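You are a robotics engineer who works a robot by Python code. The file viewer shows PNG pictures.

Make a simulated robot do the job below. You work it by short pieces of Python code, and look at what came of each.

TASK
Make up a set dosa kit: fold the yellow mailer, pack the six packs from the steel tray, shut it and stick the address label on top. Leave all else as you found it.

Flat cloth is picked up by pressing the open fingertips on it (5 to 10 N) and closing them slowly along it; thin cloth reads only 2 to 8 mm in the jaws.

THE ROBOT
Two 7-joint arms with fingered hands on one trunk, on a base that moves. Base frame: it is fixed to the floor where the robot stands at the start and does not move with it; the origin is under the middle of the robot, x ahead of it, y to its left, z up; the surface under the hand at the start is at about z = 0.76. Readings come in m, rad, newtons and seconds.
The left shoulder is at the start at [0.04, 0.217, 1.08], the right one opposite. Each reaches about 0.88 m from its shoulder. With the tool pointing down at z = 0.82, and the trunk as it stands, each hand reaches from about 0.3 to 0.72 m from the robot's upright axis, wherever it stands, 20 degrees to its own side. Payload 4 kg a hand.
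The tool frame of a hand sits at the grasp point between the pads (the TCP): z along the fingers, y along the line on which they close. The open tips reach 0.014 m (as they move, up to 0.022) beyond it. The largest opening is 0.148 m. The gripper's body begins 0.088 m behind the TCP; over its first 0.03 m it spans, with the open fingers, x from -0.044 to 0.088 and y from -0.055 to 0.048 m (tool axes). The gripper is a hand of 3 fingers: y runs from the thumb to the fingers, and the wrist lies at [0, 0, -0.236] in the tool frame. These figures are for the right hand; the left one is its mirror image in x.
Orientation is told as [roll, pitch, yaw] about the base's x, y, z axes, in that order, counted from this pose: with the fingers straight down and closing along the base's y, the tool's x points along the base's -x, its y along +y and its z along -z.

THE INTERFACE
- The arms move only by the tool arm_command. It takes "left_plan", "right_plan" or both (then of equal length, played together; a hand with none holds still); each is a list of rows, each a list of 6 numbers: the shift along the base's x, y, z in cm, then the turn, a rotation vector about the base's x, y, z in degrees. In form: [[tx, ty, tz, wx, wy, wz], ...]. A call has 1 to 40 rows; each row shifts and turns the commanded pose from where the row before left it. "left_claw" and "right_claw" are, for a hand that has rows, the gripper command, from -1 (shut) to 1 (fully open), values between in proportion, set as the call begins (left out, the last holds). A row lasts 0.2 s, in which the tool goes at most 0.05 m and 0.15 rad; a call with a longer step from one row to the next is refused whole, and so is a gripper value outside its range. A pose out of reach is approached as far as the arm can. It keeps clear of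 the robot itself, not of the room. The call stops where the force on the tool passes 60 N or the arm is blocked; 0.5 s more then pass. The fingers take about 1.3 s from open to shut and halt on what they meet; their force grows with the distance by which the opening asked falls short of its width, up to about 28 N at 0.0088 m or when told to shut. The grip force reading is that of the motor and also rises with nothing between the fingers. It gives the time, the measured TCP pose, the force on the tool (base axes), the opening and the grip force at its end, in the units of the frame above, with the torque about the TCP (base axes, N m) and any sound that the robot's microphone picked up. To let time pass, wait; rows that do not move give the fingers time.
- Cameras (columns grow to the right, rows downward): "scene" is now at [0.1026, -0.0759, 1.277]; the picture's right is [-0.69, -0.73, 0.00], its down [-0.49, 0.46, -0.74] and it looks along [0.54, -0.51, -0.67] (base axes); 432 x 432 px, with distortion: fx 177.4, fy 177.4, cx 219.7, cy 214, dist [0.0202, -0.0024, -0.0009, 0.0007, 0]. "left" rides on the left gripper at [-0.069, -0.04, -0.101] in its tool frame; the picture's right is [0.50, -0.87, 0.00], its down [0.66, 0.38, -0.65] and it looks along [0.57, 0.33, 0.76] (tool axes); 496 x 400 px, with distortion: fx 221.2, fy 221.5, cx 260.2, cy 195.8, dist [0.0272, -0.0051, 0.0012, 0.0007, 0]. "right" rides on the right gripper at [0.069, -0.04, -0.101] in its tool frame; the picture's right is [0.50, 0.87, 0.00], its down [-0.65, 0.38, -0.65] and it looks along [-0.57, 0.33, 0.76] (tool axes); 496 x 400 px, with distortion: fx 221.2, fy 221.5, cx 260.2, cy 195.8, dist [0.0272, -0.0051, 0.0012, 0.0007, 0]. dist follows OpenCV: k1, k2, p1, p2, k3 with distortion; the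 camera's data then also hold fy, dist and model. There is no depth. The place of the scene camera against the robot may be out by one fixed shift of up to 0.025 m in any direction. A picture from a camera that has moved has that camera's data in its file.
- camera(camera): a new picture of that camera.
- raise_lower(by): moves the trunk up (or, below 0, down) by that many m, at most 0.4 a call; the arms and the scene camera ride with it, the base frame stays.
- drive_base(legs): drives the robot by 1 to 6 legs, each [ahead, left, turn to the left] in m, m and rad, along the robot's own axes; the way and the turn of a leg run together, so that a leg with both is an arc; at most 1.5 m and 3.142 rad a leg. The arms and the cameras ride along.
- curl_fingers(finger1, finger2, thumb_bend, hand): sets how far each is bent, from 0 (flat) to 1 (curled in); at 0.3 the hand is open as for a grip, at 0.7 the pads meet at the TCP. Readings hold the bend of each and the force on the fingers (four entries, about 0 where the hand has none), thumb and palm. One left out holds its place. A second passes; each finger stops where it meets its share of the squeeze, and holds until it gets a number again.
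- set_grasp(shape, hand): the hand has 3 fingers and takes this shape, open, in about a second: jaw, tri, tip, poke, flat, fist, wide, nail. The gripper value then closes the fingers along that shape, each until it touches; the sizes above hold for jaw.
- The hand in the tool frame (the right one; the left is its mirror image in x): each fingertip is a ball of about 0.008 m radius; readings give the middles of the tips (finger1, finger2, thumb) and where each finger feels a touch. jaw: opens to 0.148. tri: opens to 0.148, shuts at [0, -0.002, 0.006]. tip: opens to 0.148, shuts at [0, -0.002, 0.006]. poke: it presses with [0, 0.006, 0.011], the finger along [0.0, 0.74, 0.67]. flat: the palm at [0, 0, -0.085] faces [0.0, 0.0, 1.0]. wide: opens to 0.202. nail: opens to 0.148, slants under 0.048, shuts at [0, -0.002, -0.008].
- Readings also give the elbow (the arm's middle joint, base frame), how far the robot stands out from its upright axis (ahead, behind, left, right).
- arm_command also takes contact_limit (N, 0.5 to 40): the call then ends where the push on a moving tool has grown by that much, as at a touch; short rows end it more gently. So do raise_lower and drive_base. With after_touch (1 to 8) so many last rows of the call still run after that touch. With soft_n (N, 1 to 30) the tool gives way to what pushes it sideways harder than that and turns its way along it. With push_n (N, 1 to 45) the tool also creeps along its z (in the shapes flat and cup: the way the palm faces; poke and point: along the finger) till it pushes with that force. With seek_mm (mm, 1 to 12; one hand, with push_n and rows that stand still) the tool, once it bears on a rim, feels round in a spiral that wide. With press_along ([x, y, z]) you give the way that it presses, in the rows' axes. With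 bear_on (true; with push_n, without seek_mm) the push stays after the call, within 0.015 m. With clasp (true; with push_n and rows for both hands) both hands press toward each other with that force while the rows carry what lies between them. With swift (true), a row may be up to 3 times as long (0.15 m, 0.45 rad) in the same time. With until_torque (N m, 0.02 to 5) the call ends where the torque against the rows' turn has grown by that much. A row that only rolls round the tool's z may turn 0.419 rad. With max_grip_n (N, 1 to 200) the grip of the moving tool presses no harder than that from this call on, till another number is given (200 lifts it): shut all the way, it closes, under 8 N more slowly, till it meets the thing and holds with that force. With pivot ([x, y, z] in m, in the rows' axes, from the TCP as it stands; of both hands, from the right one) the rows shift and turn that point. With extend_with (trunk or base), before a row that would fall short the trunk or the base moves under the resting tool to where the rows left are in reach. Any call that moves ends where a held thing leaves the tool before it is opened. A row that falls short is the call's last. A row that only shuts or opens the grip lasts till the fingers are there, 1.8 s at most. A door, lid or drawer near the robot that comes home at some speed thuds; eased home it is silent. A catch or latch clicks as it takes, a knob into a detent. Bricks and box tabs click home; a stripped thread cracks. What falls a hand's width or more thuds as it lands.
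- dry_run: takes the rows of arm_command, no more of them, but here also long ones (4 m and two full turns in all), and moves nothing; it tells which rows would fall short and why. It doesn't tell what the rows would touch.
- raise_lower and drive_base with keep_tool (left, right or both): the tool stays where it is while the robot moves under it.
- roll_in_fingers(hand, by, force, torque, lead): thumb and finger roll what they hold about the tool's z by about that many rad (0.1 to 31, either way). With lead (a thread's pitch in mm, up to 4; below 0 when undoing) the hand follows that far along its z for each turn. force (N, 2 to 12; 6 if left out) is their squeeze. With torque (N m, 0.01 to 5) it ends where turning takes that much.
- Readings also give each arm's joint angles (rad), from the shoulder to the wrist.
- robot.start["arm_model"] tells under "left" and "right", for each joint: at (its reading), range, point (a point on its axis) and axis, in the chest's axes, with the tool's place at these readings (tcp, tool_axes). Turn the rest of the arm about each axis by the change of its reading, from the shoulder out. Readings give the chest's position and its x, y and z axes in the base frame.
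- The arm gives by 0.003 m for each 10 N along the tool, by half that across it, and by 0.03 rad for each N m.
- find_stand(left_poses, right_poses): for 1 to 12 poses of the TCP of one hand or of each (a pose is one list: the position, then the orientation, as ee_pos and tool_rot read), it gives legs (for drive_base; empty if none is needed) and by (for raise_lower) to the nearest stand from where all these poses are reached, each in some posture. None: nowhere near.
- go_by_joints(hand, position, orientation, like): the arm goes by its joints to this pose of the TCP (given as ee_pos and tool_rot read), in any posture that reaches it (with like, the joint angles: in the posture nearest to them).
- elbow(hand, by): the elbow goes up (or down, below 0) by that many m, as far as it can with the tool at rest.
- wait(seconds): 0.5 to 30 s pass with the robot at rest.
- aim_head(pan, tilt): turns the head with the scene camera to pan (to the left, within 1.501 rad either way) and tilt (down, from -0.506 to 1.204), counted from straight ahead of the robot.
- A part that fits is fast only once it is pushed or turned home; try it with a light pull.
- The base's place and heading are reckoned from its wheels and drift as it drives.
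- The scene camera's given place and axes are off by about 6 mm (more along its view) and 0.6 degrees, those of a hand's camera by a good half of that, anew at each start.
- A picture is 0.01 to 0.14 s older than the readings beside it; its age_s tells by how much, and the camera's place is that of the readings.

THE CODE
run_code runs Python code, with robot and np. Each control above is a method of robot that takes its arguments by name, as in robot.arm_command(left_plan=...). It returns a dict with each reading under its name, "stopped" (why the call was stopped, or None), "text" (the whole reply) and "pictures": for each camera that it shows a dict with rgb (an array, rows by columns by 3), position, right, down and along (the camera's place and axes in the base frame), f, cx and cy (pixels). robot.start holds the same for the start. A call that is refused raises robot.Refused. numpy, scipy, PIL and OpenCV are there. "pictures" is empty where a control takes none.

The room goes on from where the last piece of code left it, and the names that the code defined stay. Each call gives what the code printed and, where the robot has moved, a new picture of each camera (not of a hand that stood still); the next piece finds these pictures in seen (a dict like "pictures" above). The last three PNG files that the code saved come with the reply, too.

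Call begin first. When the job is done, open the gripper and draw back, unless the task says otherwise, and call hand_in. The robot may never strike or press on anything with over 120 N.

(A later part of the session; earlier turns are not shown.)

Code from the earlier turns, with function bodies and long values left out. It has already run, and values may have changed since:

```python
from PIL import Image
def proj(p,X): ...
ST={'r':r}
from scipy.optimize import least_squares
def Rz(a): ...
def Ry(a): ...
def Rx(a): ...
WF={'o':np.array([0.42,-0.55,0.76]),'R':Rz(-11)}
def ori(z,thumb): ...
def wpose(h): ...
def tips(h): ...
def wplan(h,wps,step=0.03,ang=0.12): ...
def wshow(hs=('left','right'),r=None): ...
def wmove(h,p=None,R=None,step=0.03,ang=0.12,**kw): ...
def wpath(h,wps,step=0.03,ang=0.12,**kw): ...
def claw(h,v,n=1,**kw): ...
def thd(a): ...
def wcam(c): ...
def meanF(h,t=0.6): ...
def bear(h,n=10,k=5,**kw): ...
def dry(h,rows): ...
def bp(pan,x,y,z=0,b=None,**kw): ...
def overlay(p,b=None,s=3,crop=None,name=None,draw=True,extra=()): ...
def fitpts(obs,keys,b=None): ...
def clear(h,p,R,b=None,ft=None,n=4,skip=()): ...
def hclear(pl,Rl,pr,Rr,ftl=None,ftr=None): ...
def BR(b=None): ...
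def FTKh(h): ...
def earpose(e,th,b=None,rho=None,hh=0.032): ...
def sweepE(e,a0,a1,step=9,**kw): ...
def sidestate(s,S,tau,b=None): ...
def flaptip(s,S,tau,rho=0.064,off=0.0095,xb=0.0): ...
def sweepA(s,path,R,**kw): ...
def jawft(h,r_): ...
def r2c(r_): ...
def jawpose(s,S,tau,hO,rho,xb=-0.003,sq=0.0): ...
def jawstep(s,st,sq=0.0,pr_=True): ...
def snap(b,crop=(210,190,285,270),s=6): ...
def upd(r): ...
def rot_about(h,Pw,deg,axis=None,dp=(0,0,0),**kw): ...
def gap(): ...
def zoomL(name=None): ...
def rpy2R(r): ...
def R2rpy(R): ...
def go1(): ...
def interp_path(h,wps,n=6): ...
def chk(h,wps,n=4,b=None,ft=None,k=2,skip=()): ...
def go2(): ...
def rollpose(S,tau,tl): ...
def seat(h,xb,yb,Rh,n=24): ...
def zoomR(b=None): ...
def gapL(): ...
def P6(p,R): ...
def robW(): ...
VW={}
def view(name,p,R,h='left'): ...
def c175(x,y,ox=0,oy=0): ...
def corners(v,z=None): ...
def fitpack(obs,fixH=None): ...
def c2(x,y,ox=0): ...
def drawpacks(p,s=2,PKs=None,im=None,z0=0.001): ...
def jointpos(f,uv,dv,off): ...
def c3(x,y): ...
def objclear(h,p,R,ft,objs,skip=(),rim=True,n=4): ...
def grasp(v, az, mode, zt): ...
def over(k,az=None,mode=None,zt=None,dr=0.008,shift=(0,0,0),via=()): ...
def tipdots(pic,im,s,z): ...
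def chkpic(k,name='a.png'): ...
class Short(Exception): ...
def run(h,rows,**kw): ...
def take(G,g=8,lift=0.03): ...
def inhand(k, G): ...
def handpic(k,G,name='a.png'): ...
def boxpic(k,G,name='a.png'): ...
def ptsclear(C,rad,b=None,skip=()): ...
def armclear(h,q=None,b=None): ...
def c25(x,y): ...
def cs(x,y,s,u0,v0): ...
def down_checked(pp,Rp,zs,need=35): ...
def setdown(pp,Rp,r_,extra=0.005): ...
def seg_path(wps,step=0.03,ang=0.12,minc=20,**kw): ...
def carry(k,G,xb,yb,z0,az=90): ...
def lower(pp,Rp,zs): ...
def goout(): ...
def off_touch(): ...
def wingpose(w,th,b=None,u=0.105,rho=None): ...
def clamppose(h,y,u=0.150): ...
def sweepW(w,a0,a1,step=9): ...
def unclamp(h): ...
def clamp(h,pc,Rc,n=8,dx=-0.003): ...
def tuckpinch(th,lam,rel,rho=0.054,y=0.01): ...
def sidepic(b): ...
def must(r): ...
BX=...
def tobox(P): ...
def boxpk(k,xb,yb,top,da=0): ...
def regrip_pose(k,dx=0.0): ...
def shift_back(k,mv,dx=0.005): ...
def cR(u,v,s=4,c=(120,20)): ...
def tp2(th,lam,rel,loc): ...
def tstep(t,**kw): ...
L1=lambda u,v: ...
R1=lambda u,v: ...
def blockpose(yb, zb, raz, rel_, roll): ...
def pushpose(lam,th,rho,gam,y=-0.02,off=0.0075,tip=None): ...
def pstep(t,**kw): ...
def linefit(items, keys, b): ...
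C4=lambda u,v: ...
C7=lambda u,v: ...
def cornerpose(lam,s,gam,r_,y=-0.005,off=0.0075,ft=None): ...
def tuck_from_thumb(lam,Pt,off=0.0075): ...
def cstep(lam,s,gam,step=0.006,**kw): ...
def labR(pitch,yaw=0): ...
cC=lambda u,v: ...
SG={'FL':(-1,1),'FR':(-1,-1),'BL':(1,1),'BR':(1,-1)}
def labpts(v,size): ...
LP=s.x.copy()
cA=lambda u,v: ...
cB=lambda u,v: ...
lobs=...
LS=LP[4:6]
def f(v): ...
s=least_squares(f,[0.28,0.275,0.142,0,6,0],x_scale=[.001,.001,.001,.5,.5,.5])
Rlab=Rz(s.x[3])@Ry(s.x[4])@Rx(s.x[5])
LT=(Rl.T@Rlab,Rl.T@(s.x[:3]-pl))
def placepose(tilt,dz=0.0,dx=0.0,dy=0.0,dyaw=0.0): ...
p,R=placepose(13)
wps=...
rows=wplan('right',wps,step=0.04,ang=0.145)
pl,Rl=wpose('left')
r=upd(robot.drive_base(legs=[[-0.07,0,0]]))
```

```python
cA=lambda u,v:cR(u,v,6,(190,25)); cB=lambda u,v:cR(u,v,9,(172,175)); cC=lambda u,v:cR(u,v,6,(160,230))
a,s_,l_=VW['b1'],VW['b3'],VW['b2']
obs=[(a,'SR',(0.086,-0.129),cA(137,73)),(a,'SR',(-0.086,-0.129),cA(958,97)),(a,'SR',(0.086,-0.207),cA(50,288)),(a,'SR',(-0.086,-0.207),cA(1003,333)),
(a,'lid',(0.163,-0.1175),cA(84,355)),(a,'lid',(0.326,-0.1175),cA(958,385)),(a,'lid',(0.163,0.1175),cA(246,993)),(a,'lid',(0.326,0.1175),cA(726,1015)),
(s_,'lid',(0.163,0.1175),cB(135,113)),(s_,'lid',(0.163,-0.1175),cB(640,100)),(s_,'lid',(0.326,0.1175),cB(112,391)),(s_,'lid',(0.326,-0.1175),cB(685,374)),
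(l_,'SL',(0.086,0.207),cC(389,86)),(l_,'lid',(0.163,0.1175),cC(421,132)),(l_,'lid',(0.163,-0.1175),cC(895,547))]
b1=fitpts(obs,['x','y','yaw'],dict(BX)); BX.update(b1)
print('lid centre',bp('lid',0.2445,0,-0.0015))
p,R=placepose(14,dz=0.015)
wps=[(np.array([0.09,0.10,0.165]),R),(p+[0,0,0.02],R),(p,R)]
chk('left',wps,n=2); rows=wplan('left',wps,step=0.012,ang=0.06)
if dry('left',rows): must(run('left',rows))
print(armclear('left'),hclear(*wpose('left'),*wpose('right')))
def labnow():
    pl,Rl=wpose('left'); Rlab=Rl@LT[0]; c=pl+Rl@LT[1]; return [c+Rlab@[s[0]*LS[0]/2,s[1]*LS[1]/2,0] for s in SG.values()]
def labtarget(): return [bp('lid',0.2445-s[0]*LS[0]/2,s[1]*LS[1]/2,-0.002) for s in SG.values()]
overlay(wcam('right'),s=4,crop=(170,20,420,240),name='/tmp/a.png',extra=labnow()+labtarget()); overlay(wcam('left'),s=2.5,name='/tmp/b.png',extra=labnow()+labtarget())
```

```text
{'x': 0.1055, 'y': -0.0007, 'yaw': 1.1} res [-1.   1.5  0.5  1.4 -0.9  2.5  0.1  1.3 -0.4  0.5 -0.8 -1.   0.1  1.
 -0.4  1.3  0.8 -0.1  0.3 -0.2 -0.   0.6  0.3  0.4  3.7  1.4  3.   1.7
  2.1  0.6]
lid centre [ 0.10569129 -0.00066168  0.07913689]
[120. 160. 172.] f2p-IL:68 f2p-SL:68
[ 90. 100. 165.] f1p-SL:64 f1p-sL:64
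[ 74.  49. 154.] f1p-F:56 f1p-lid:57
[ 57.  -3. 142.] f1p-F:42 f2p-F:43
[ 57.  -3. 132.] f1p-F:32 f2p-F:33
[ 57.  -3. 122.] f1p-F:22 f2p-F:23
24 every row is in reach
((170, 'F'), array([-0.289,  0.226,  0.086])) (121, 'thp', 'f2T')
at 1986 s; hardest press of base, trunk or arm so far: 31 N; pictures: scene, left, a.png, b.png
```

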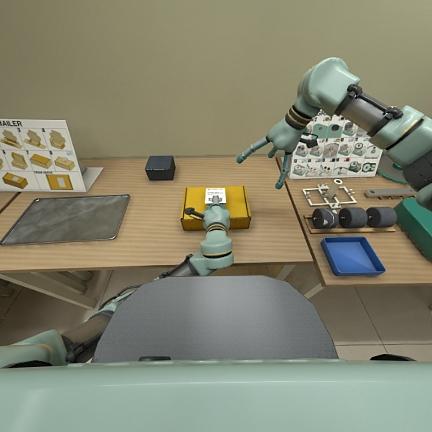

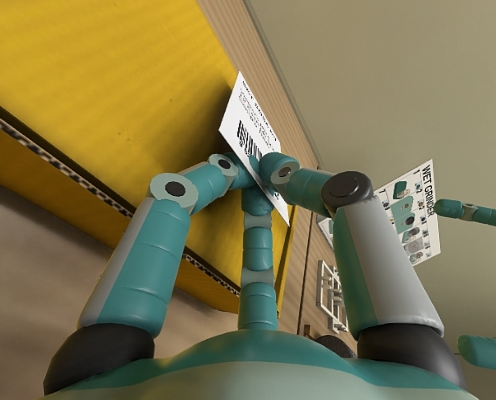

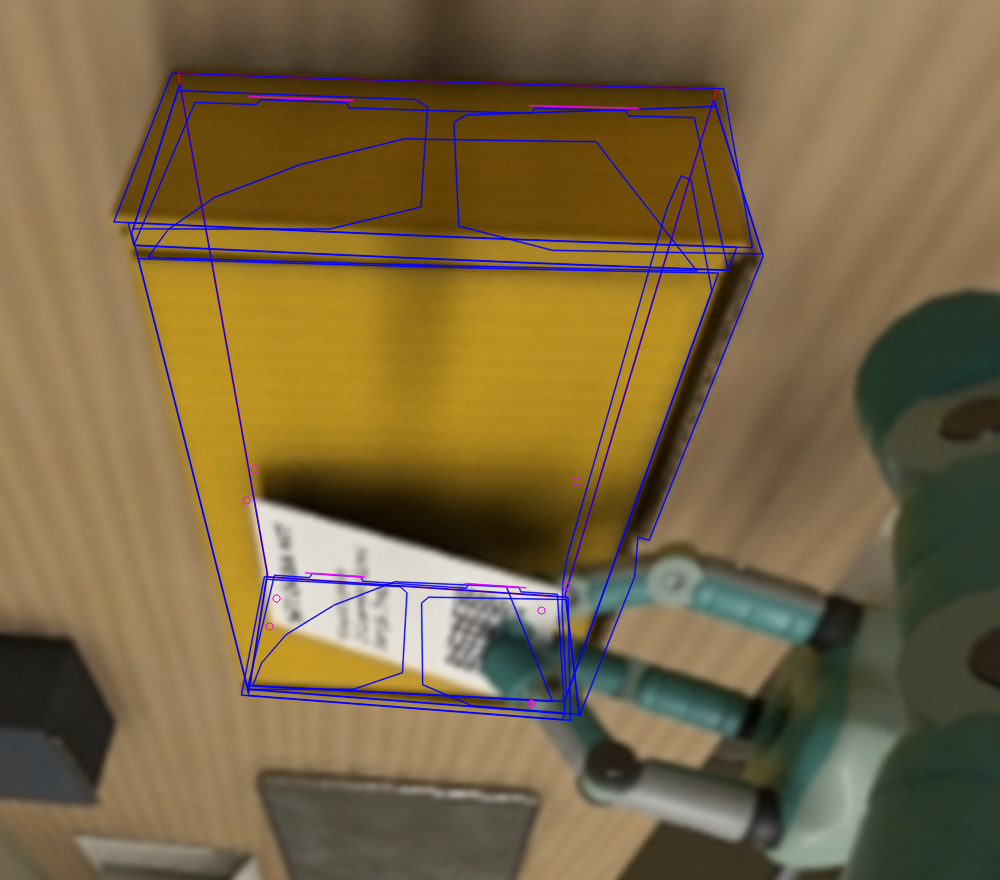

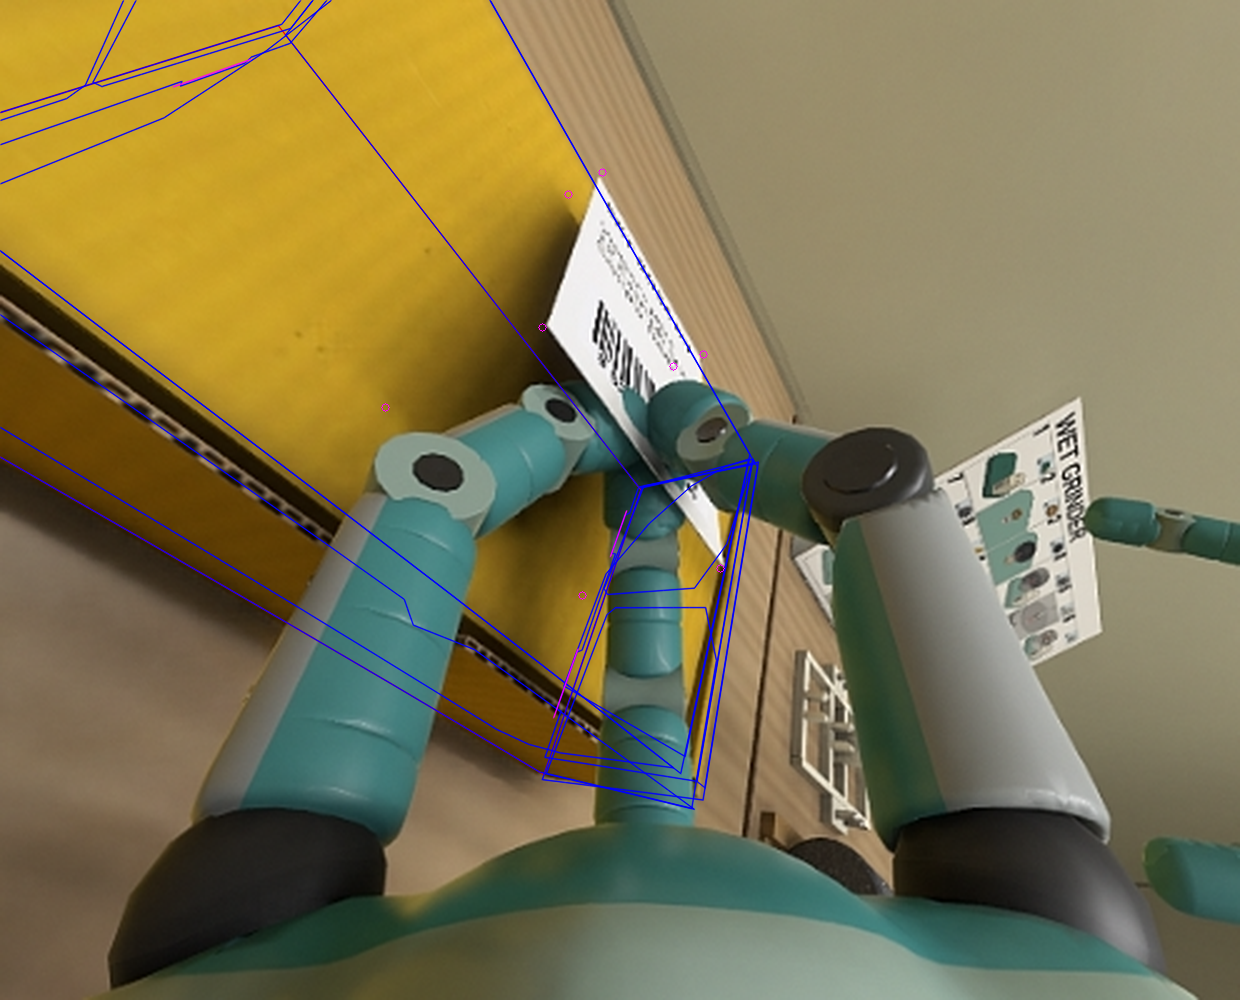

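```python
FL0=meanF('left',1.0); ims=[]
for dz in (0.007,0.003,0.0005):
    p,R=placepose(13.5,dz=dz,dx=0.001); must(wmove('left',p,R,step=0.002)); F=meanF('left',0.8)-FL0
    print(dz,F.round(1),ST['r']['left_torque'],ST['r']['left_finger forces'],((wpose('left')[0]-p)*1000).round(1),clear('left',*wpose('left'),n=2))
    ims.append(overlay(wcam('left'),s=5,crop=(195,50,305,170),draw=False,extra=labnow()+labtarget()))
    if np.linalg.norm(F)>2: break
Image.fromarray(np.hstack(ims)).save('/tmp/b.png')
overlay(wcam('right'),s=6,crop=(210,110,380,220),name='/tmp/a.png',extra=labnow()+labtarget(),draw=False)
```

```text
0.007 [-0.2 -0.2  0.2] [-0.06, 0.03, 0.01] [0.0, 0.1, 0.0, 0.1, 7.8, 0.0] [-0.4 -1.5 -0.8] f1p-F:13 f2p-F:13
0.003 [-0.3 -0.3 -0.1] [0.0, 0.02, -0.02] [0.0, 0.0, 0.0, 0.0, 7.7, 0.0] [-0.6  1.   1.7] f1p-F:10 f2p-F:12
0.0005 [-0.2  0.2  0. ] [0.01, 0.0, 0.02] [0.0, 0.1, 0.0, 0.0, 7.7, 0.1] [-0.2  2.1 -1.5] f1p-F:5 f2p-F:6
at 1993 s; hardest press of base, trunk or arm so far: 31 N; pictures: scene, left, b.png, a.png
```

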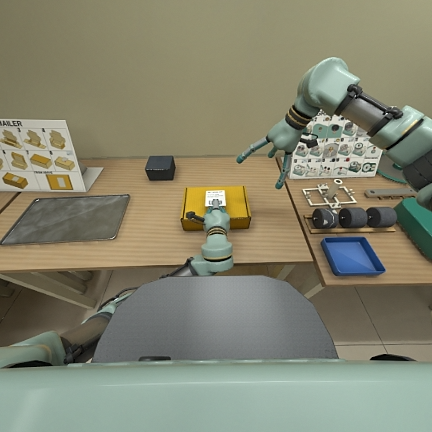

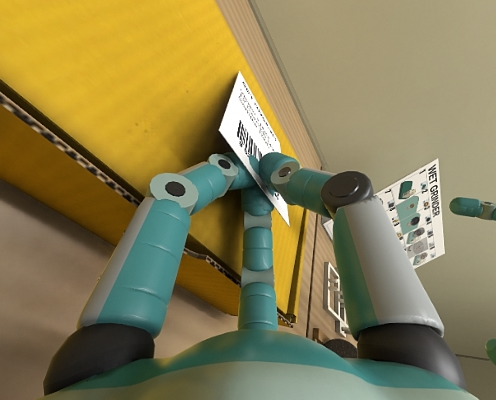

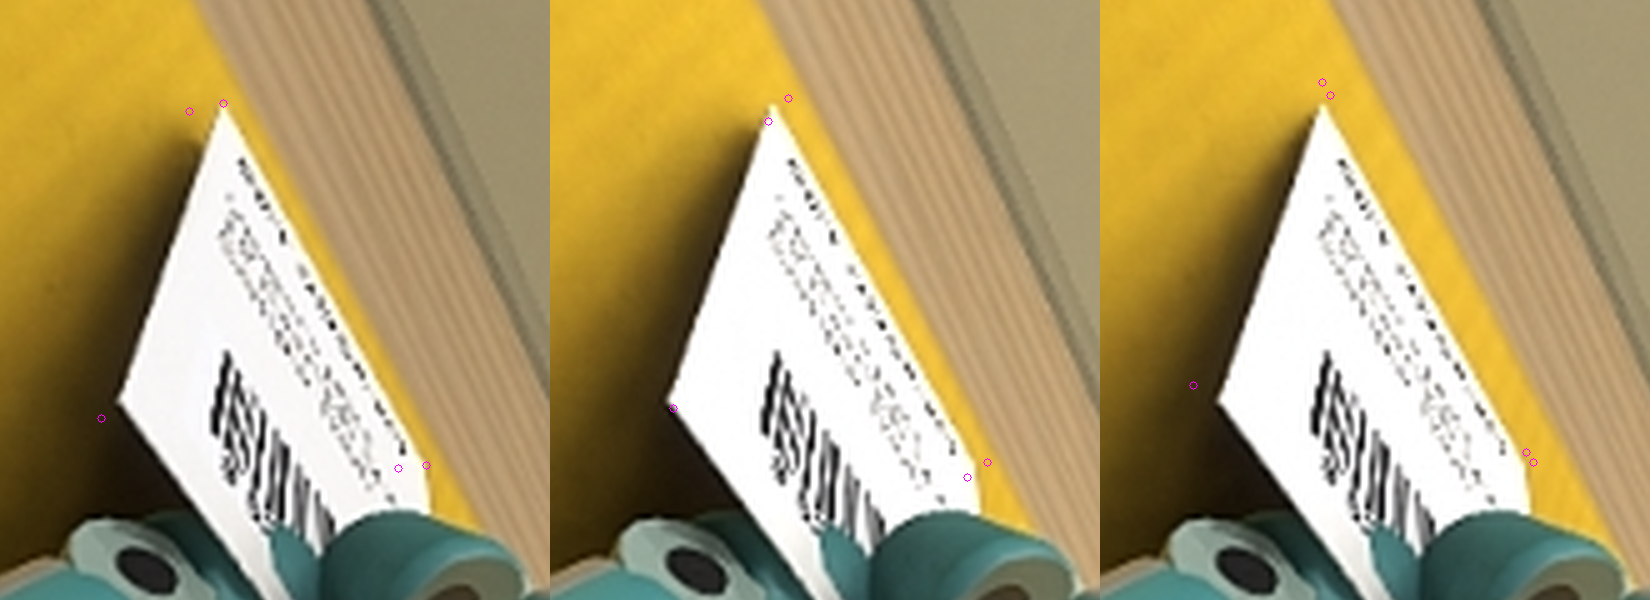

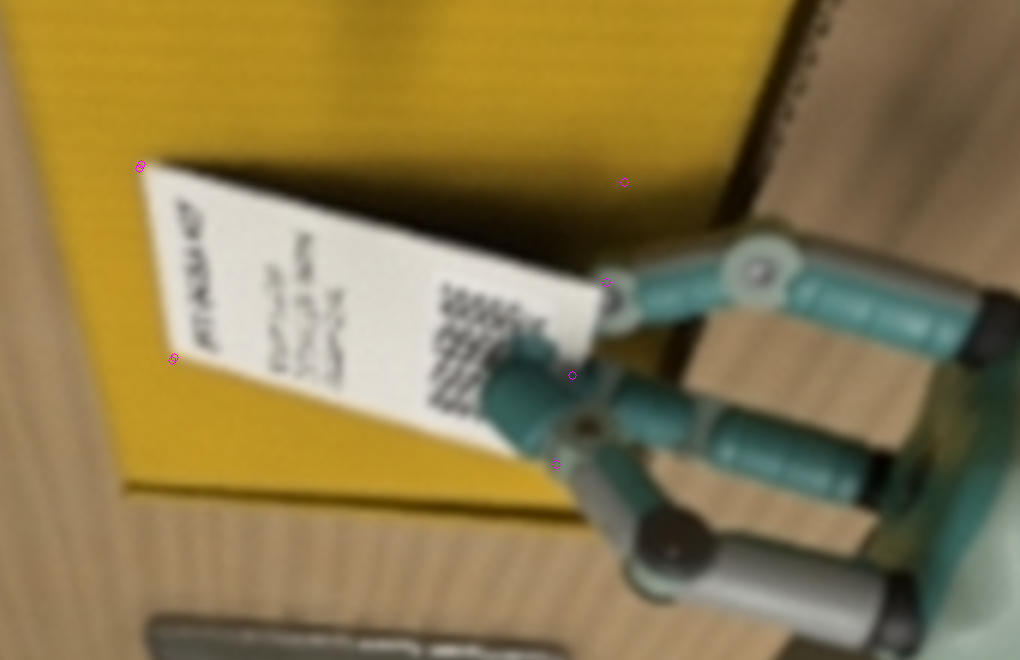

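```python
p,R=placepose(13.5,dz=-0.002,dx=0.001); must(wmove('left',p,R,step=0.002)); F=meanF('left',1.0)-FL0
print(F.round(1),ST['r']['left_torque'],ST['r']['left_finger forces'],((wpose('left')[0]-p)*1000).round(1),clear('left',*wpose('left'),n=2))
ims=[overlay(wcam('left'),s=5,crop=(195,50,305,170),draw=False,extra=labnow()+labtarget())]
overlay(wcam('right'),s=6,crop=(210,110,380,220),name='/tmp/a.png',extra=labtarget(),draw=False)
Rp=ori([0.0,0.25,-1],thd(330)); PF=bp('lid',0.2445-LS[0]/2+0.013,0,-0.002)
ftS=jawft('right',0.008); pp=PF-Rp@np.array([0,0,0.013])
print(pp,hclear(*wpose('left'),pp,Rp,ftr=ftS))
rows=wplan('right',[(pp+[0,-0.03,0.08],Rp),(pp+[0,0,0.02],Rp)],step=0.025); dry('right',rows)
claw('right',-1,n=6,max_grip_n=10); print(ST['r']['right_fingertips'])
must(run('right',rows)); print(tips('right').round(4),armclear('right'))
ims.append(overlay(wcam('left'),s=5,crop=(195,50,305,170),draw=False)); Image.fromarray(np.hstack(ims)).save('/tmp/b.png')
```

```text
[-0.3  0.2 -0.1] [-0.02, 0.01, 0.02] [0.1, 0.0, 0.0, 0.1, 7.7, 0.1] [ 0.2 -1.3  0.3] f1p-F:5 f2p-F:5
[ 0.15033115 -0.00299104  0.093526  ] (39, 'thT', 'f1p')
9 every row is in reach
[[0.0056, 0.0036, 0.0073], [-0.005, 0.003, 0.0076], [0.0, -0.0072, 0.0061]]
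[[ 0.1444 -0.0029  0.1066]
 [ 0.1501  0.0058  0.1084]
 [ 0.1566 -0.0037  0.1076]] ((202, 'SR'), array([-0.081, -0.22 ,  0.348]))
at 2005 s; hardest press of base, trunk or arm so far: 31 N; pictures: scene, right, a.png, b.png
```

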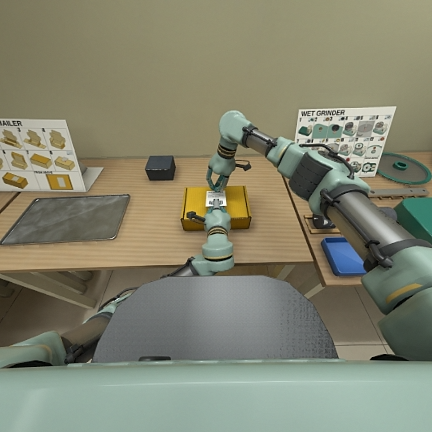

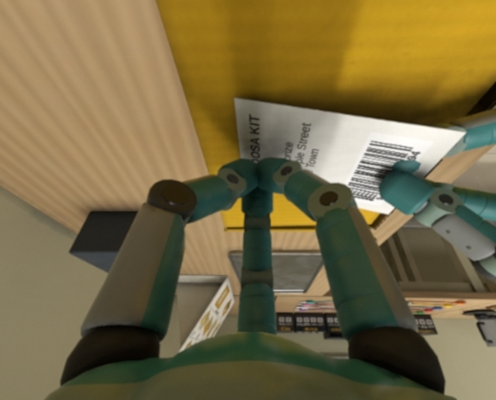

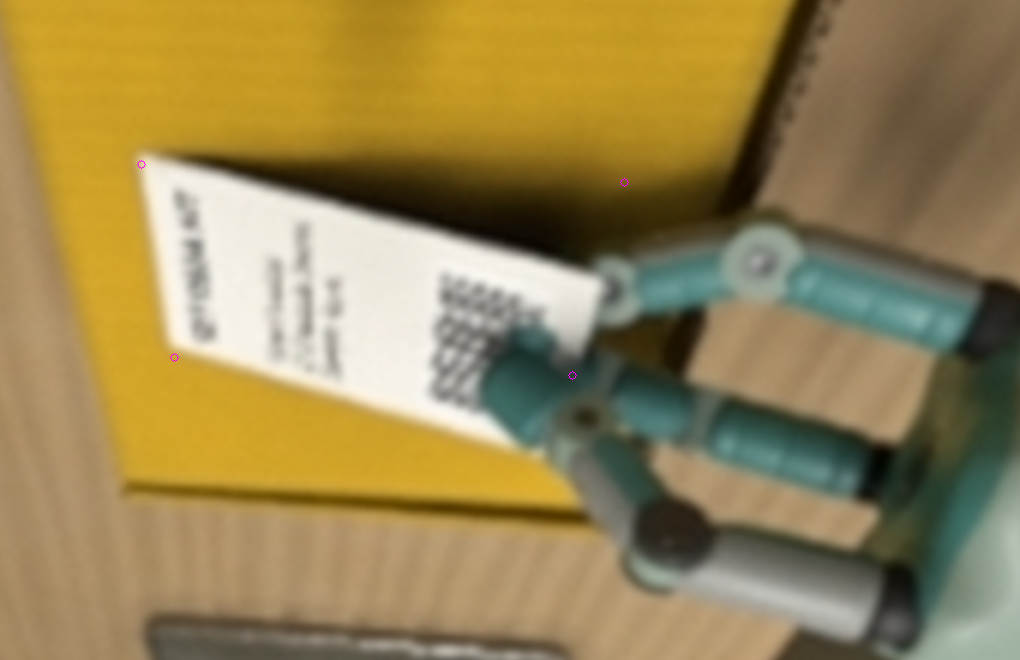

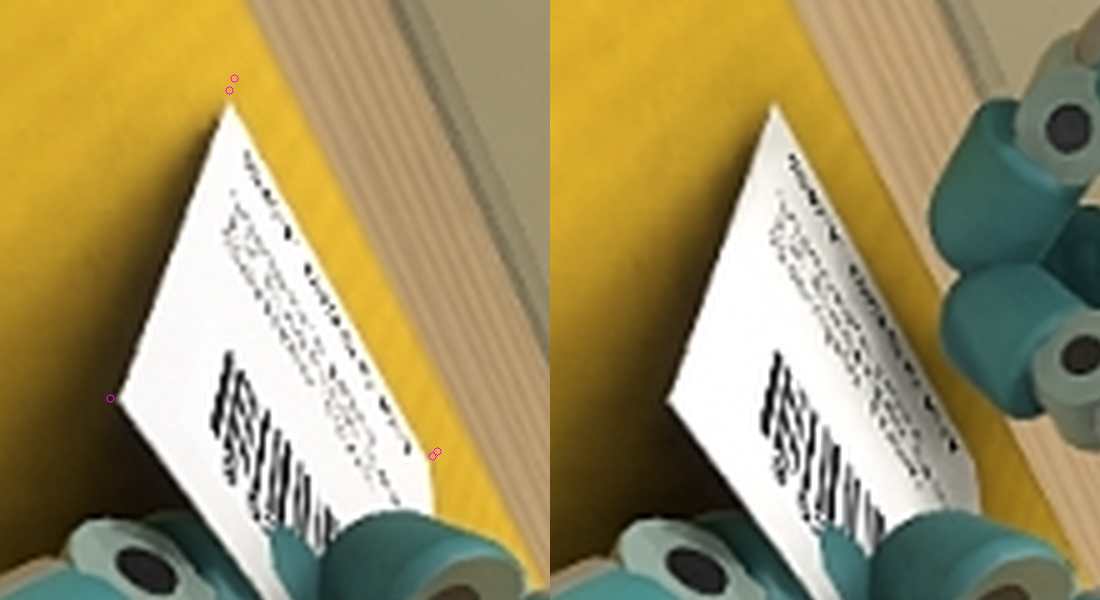

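```python
p,R=placepose(13.5,dz=-0.002,dx=0.0005,dy=0.001); must(wmove('left',p,R,step=0.002)); print(((wpose('left')[0]-p)*1000).round(1),[tobox(x).round(4) for x in labnow()])
FR0=meanF('right',1.0)
must(wmove('right',pp+[0,0,0.008],Rp,step=0.004))
r=wmove('right',pp+[0,0,-0.002],Rp,step=0.001,contact_limit=1.5); print(r['stopped'])
print('FR',(meanF('right',0.8)-FR0).round(1),'FL',(WF['R'].T@np.array(ST['r']['left_mean force'])-FL0).round(1),tips('right').round(4),ST['r']['right_finger forces'])
overlay(wcam('right'),s=4,crop=(190,60,496,270),name='/tmp/a.png',extra=labtarget(),draw=False); overlay(wcam('left'),s=5,crop=(170,30,350,240),name='/tmp/b.png',draw=False,extra=labtarget())
```

```text
[ 2.4 -0.5 -1.4] [array([-0.0515,  0.039 ,  0.1047]), array([-0.0513, -0.0381,  0.1049]), array([0.0606, 0.0392, 0.0775]), array([ 0.0608, -0.038 ,  0.0777])]
  !! STOP stopped in row 3 (right hand): the force on the tool changed by as much as was asked; the commanded pose now l
stopped in row 3 (right hand): the force on the tool changed by as much as was asked; the commanded pose now lies on the row's line, as far along as the tool got
FR [-0.4 -0.2 -0. ] FL [-0.1 -0.1  0.1] [[ 0.1454 -0.0052  0.0942]
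 [ 0.1495  0.0038  0.0947]
 [ 0.156  -0.0057  0.0939]] [0.0, 0.0, 0.1, 0.0, 0.1, 0.0]
at 2011 s; hardest press of base, trunk or arm so far: 31 N; pictures: scene, right, a.png, b.png
```

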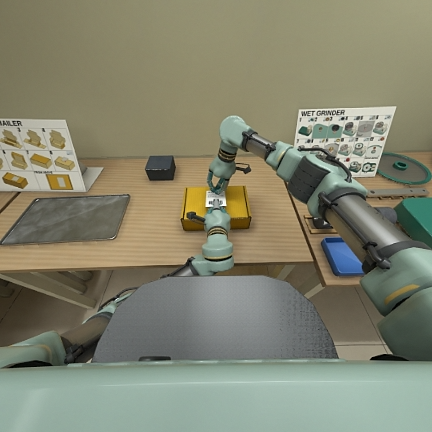

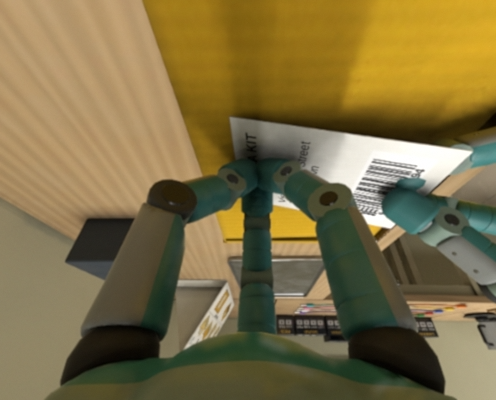

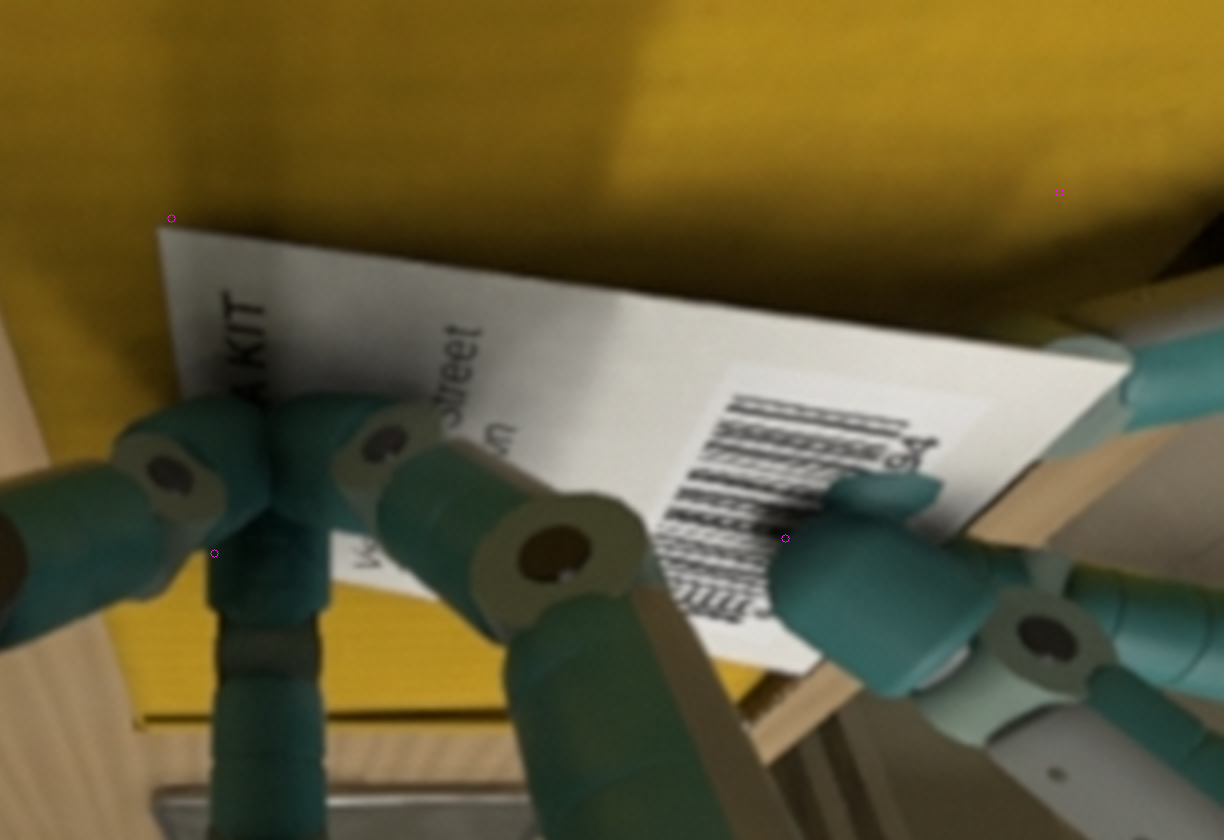

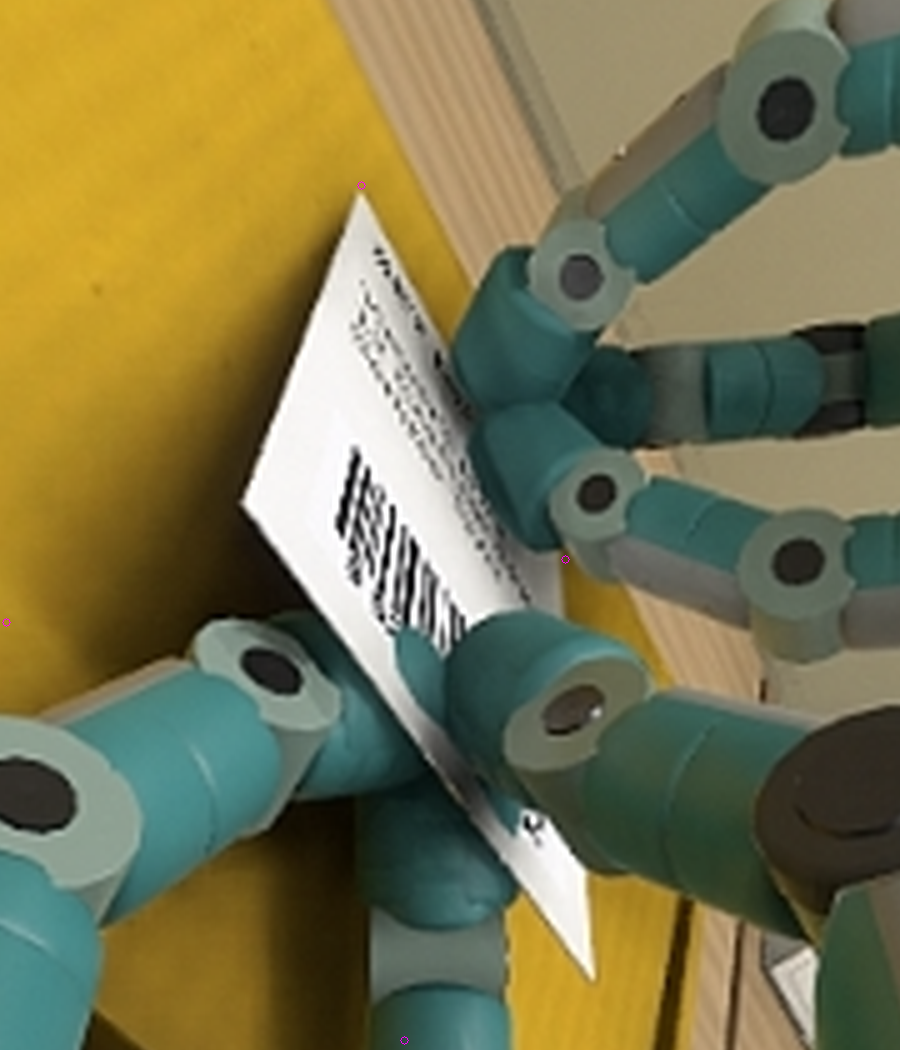

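```python
r=bear('right',2.5,k=8,press_along=[0,0,-1]); print(r['stopped'] if r else None)
print('FR',(meanF('right',0.8)-FR0).round(1),'FL',(WF['R'].T@np.array(ST['r']['left_mean force'])-FL0).round(1),tips('right').round(4),ST['r']['right_finger forces'],ST['r']['left_finger forces'])
overlay(wcam('right'),s=4,crop=(190,60,496,270),name='/tmp/a.png',extra=labtarget(),draw=False); overlay(wcam('left'),s=5,crop=(170,30,350,240),name='/tmp/b.png',draw=False,extra=labtarget())
print(ST['r']['text'][:300])
```

```text
None
FR [ 0.1 -0.2  3.5] FL [-0.4  0.2 -0.7] [[ 0.1447 -0.0054  0.0928]
 [ 0.1504  0.0035  0.095 ]
 [ 0.1568 -0.0056  0.0934]] [0.1, 0.0, 0.1, 0.0, 0.0, 0.0] [0.0, 0.1, 0.0, 0.0, 7.6, 0.1]
time_s: 2013.3
left_ee_pos: [0.4605, -0.5663, 0.864]
left_tool_rot: [-1.298, 0.007, 1.395]
left_contact_force: [0.5, -0.5, -1.5]
left_mean force: [-0.24, 0.25, -0.83]
left_torque: [-0.01, -0.01, 0.0]
left_grip_width: 0.0
left_gripper_force: 7.4
left_shape: jaw
left_bend: [0.7, 0.7, 0.7]
left_finger
at 2013 s; hardest press of base, trunk or arm so far: 31 N; pictures: scene, a.png, b.png
```

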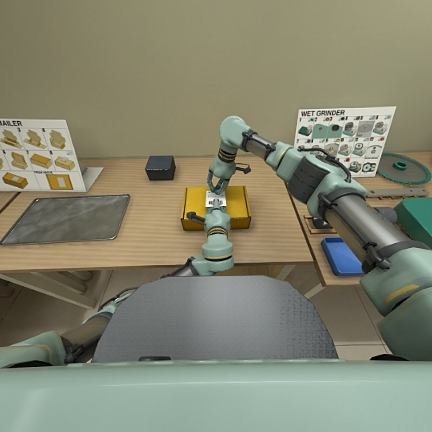

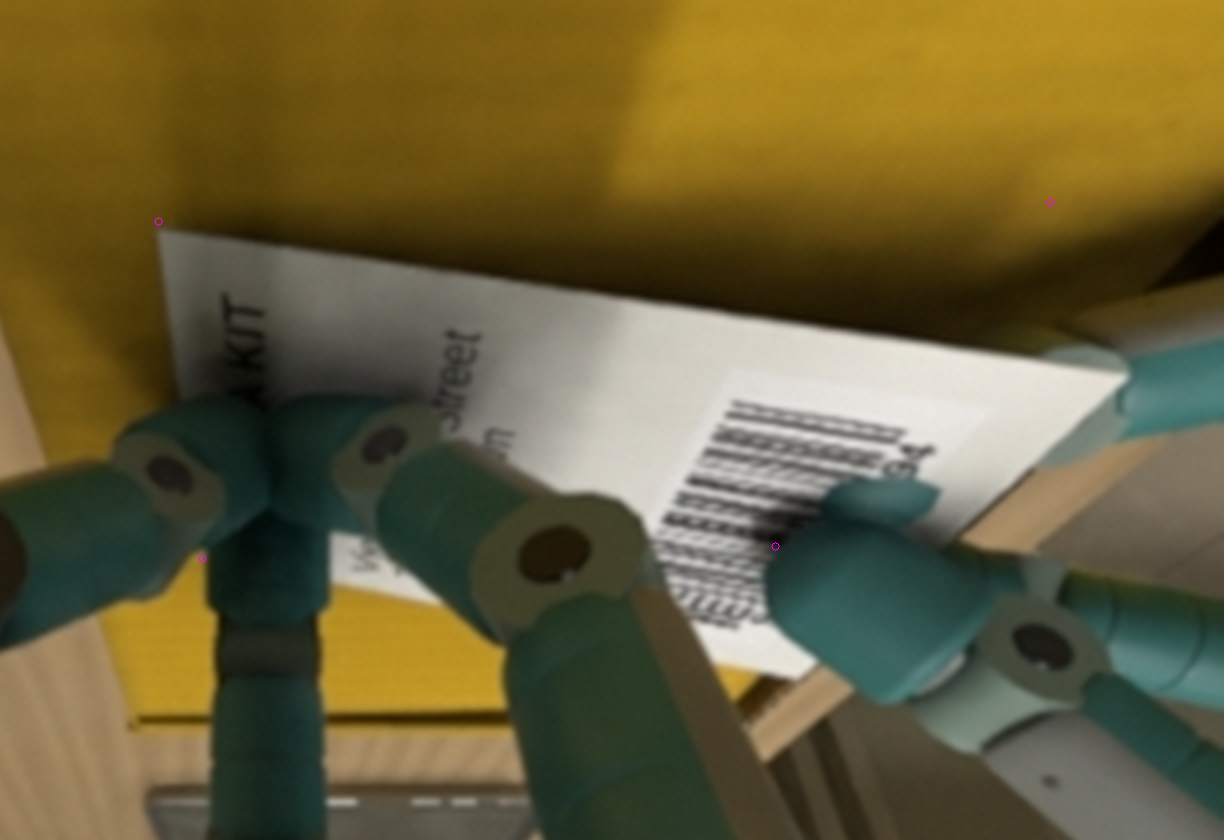

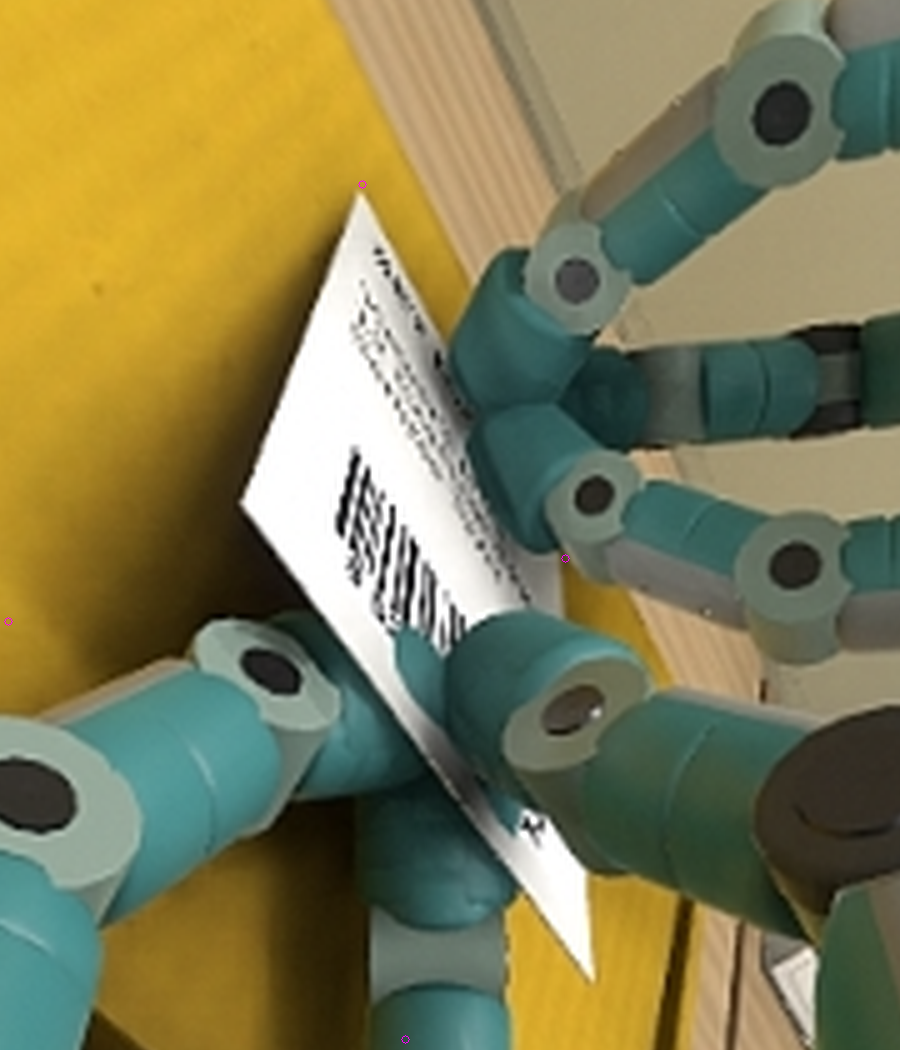

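```python
r=upd(robot.curl_fingers(hand='left',thumb_bend=0.55)); upd(robot.wait(seconds=1.5)); print(ST['r']['left_fingertips'],ST['r']['left_finger forces'],r['stopped'])
ft=np.array(ST['r']['left_fingertips']); ims=[]
if ft[2][1]<-0.016:
    pl,Rl=wpose('left')
    for d in (0.005,0.012,0.02,0.03):
        r=wmove('left',pl+[-d,0,0],Rl,step=0.003); F=meanF('left',0.6)-FL0
        print(d,'FL',F.round(1),'FR',(WF['R'].T@np.array(ST['r']['right_mean force'])-FR0).round(1),tips('right')[0].round(4),r['stopped'])
        ims.append(overlay(wcam('right'),s=2.4,crop=(190,60,496,270),extra=labtarget(),draw=False))
        if np.linalg.norm(F)>3: break
    while len(ims)<4: ims.append(ims[-1]*0)
    Image.fromarray(np.vstack([np.hstack(ims[:2]),np.hstack(ims[2:])])).save('/tmp/a.png')
overlay(wcam('left'),s=2.5,name='/tmp/b.png',draw=False,extra=labtarget())
```

```text
[[-0.0054, -0.0004, 0.0033], [0.006, 0.0001, 0.0045], [-0.0003, -0.0349, 0.0059]] [0.0, 0.1, 0.0, 0.0, 0.0, 0.0] None
0.005 FL [0.1 0.1 0.1] FR [-0.1  0.1  2. ] [ 0.1461 -0.0044  0.0934] None
0.012 FL [-0.3 -0.2 -0.5] FR [ 0.  -0.1  2.3] [ 0.1461 -0.0044  0.0935] None
0.02 FL [-0.1 -0.   0.1] FR [ 0.3 -0.   2.3] [ 0.1448 -0.0035  0.0921] None
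0.03 FL [-0.1 -0.1 -0.1] FR [-0.4 -0.3  0.8] [ 0.146  -0.0047  0.0898] None
at 2023 s; hardest press of base, trunk or arm so far: 31 N; pictures: scene, right, left, a.png, b.png
```

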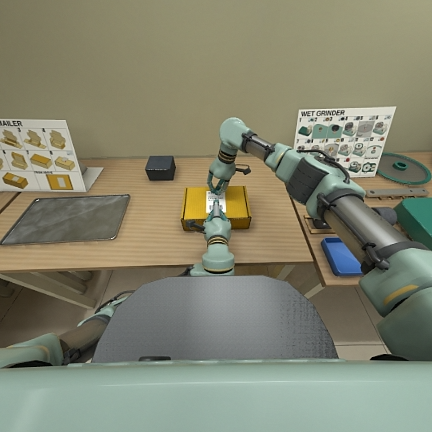

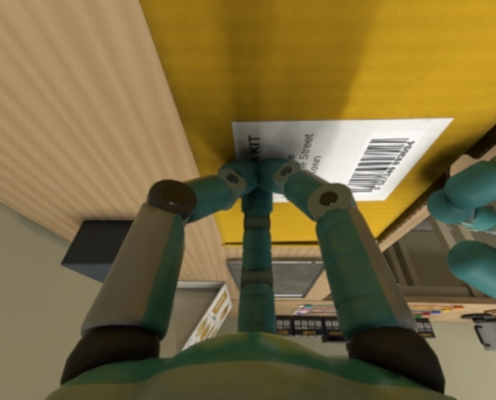

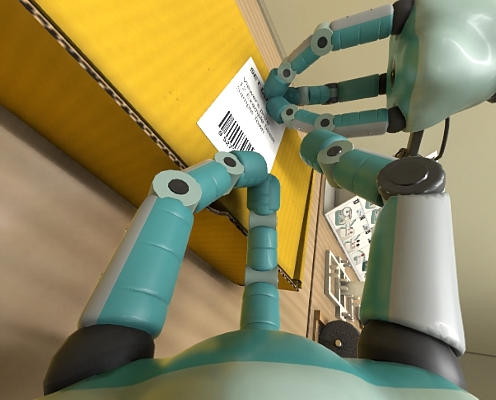

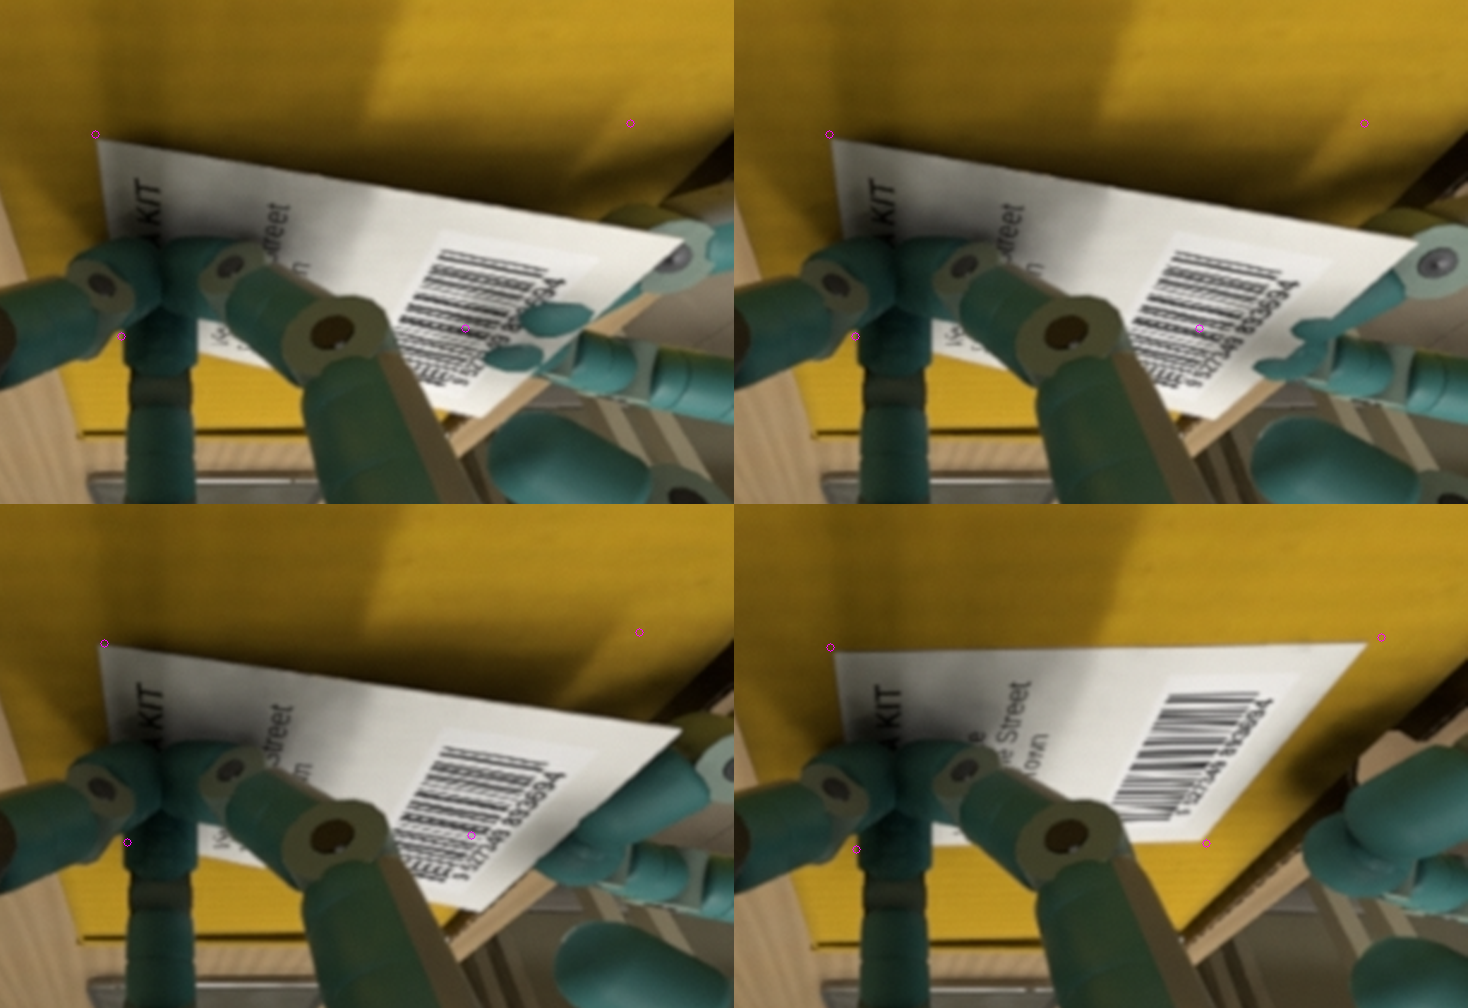

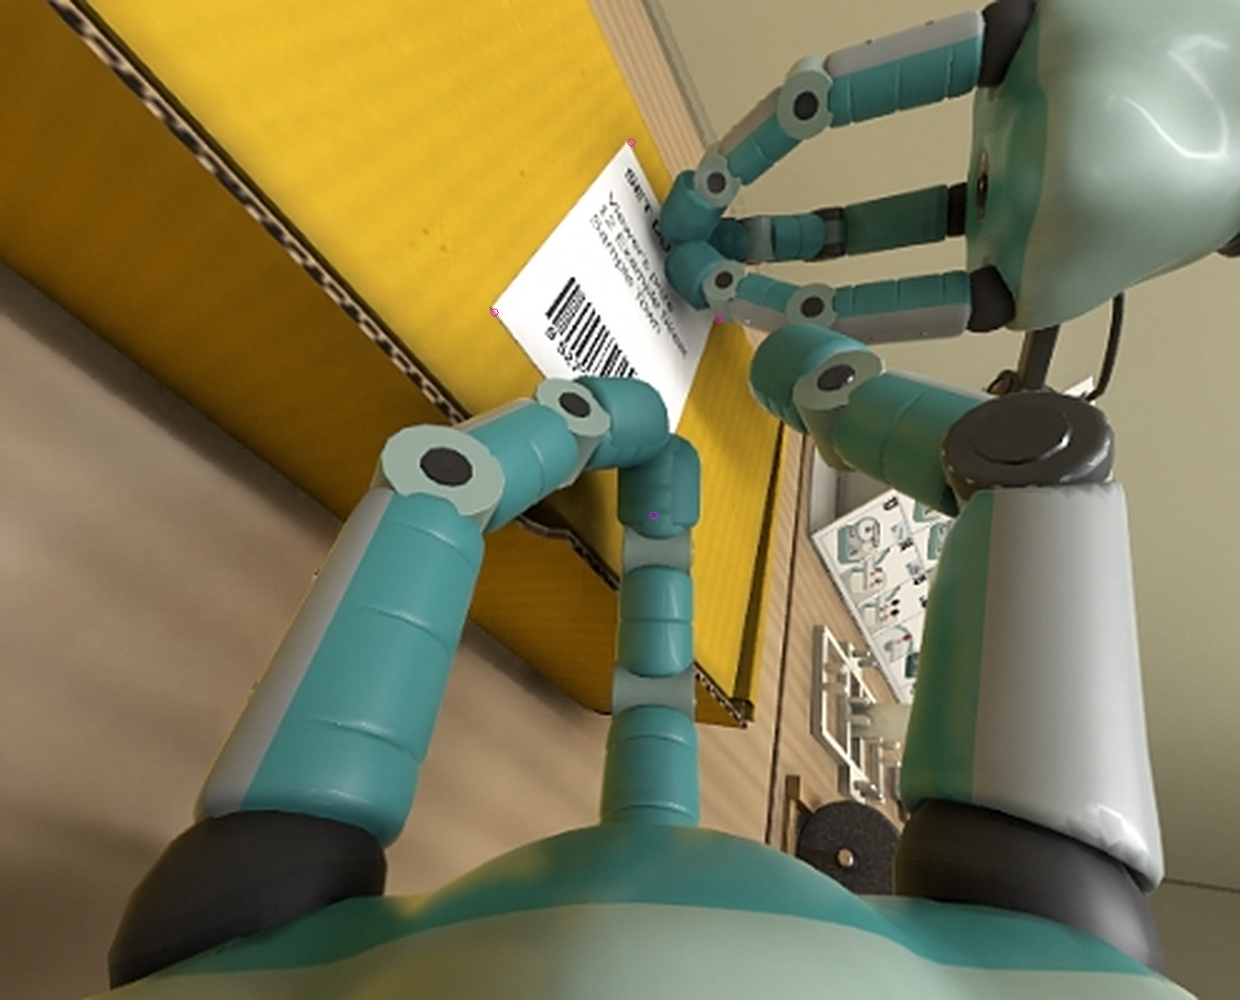

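```python
pl,Rl=wpose('left'); must(wmove('left',pl+[-0.015,0.01,0.03],Rl,step=0.01)); must(wmove('left',[0.0,0.08,0.19],labR(30,-10),step=0.02)); claw('left',1,n=3,max_grip_n=200)
def press_here(n=8,k=8):
    r=upd(robot.arm_command(right_plan=[[0]*6]*k,push_n=n,press_along=[0,0,-1]))
    F=WF['R'].T@np.array(r['right_mean force'])-FR0
    print('  pressed',F.round(1),tobox(tips('right').mean(0)).round(4),r['stopped'],[l for l in r['text'].split('\n') if 'sound' in l or 'heard' in l or 'micro' in l])
press_here()
for u,v in [(0,0),(-0.042,0),(-0.042,0.025),(-0.042,-0.025),(0,-0.025),(0.042,-0.025),(0.042,0.025),(0,0.025),(0,0)]:
    P=bp('lid',0.2445-u,v,-0.002); q=P-Rp@np.array([0,0,0.013]); prr,Rrr=wpose('right')
    must(wpath('right',[(prr+[0,0,0.014],Rp),(q+[0,0,0.014],Rp),(q+[0,0,0.0035],Rp)],step=0.012))
    press_here(8,10)
prr,Rrr=wpose('right'); must(wmove('right',prr+[0,0,0.03],Rp,step=0.008))
overlay(wcam('left'),s=2.5,name='/tmp/b.png',draw=False,extra=labtarget())
```

```text
pressed [-0.7 -0.6  6.9] [ 0.0448 -0.0007  0.0899] None []
  pressed [ 0.3 -0.7  7.9] [ 0.0003 -0.0019  0.0887] None []
  pressed [-1.6 -1.1  7.8] [-0.042  -0.0026  0.0873] None []
  pressed [-1.9 -1.4  8. ] [-0.0406  0.0242  0.0874] None []
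  pressed [-1.9 -0.8  8.1] [-0.0406 -0.0279  0.0875] None []
  pressed [-3.2 -1.3  8.2] [ 0.0018 -0.0254  0.0889] None []
  pressed [-2.2 -0.9  7.8] [ 0.0428 -0.0268  0.0896] None []
  pressed [-1.1 -1.   7.8] [0.0429 0.0233 0.0897] None []
  pressed [-1.1 -1.4  8.2] [0.0024 0.0241 0.0897] None []
  pressed [-2.  -0.4  8.1] [-0.001  -0.0027  0.0879] None []
at 2068 s; hardest press of base, trunk or arm so far: 31 N; pictures: scene, right, left, b.png
```

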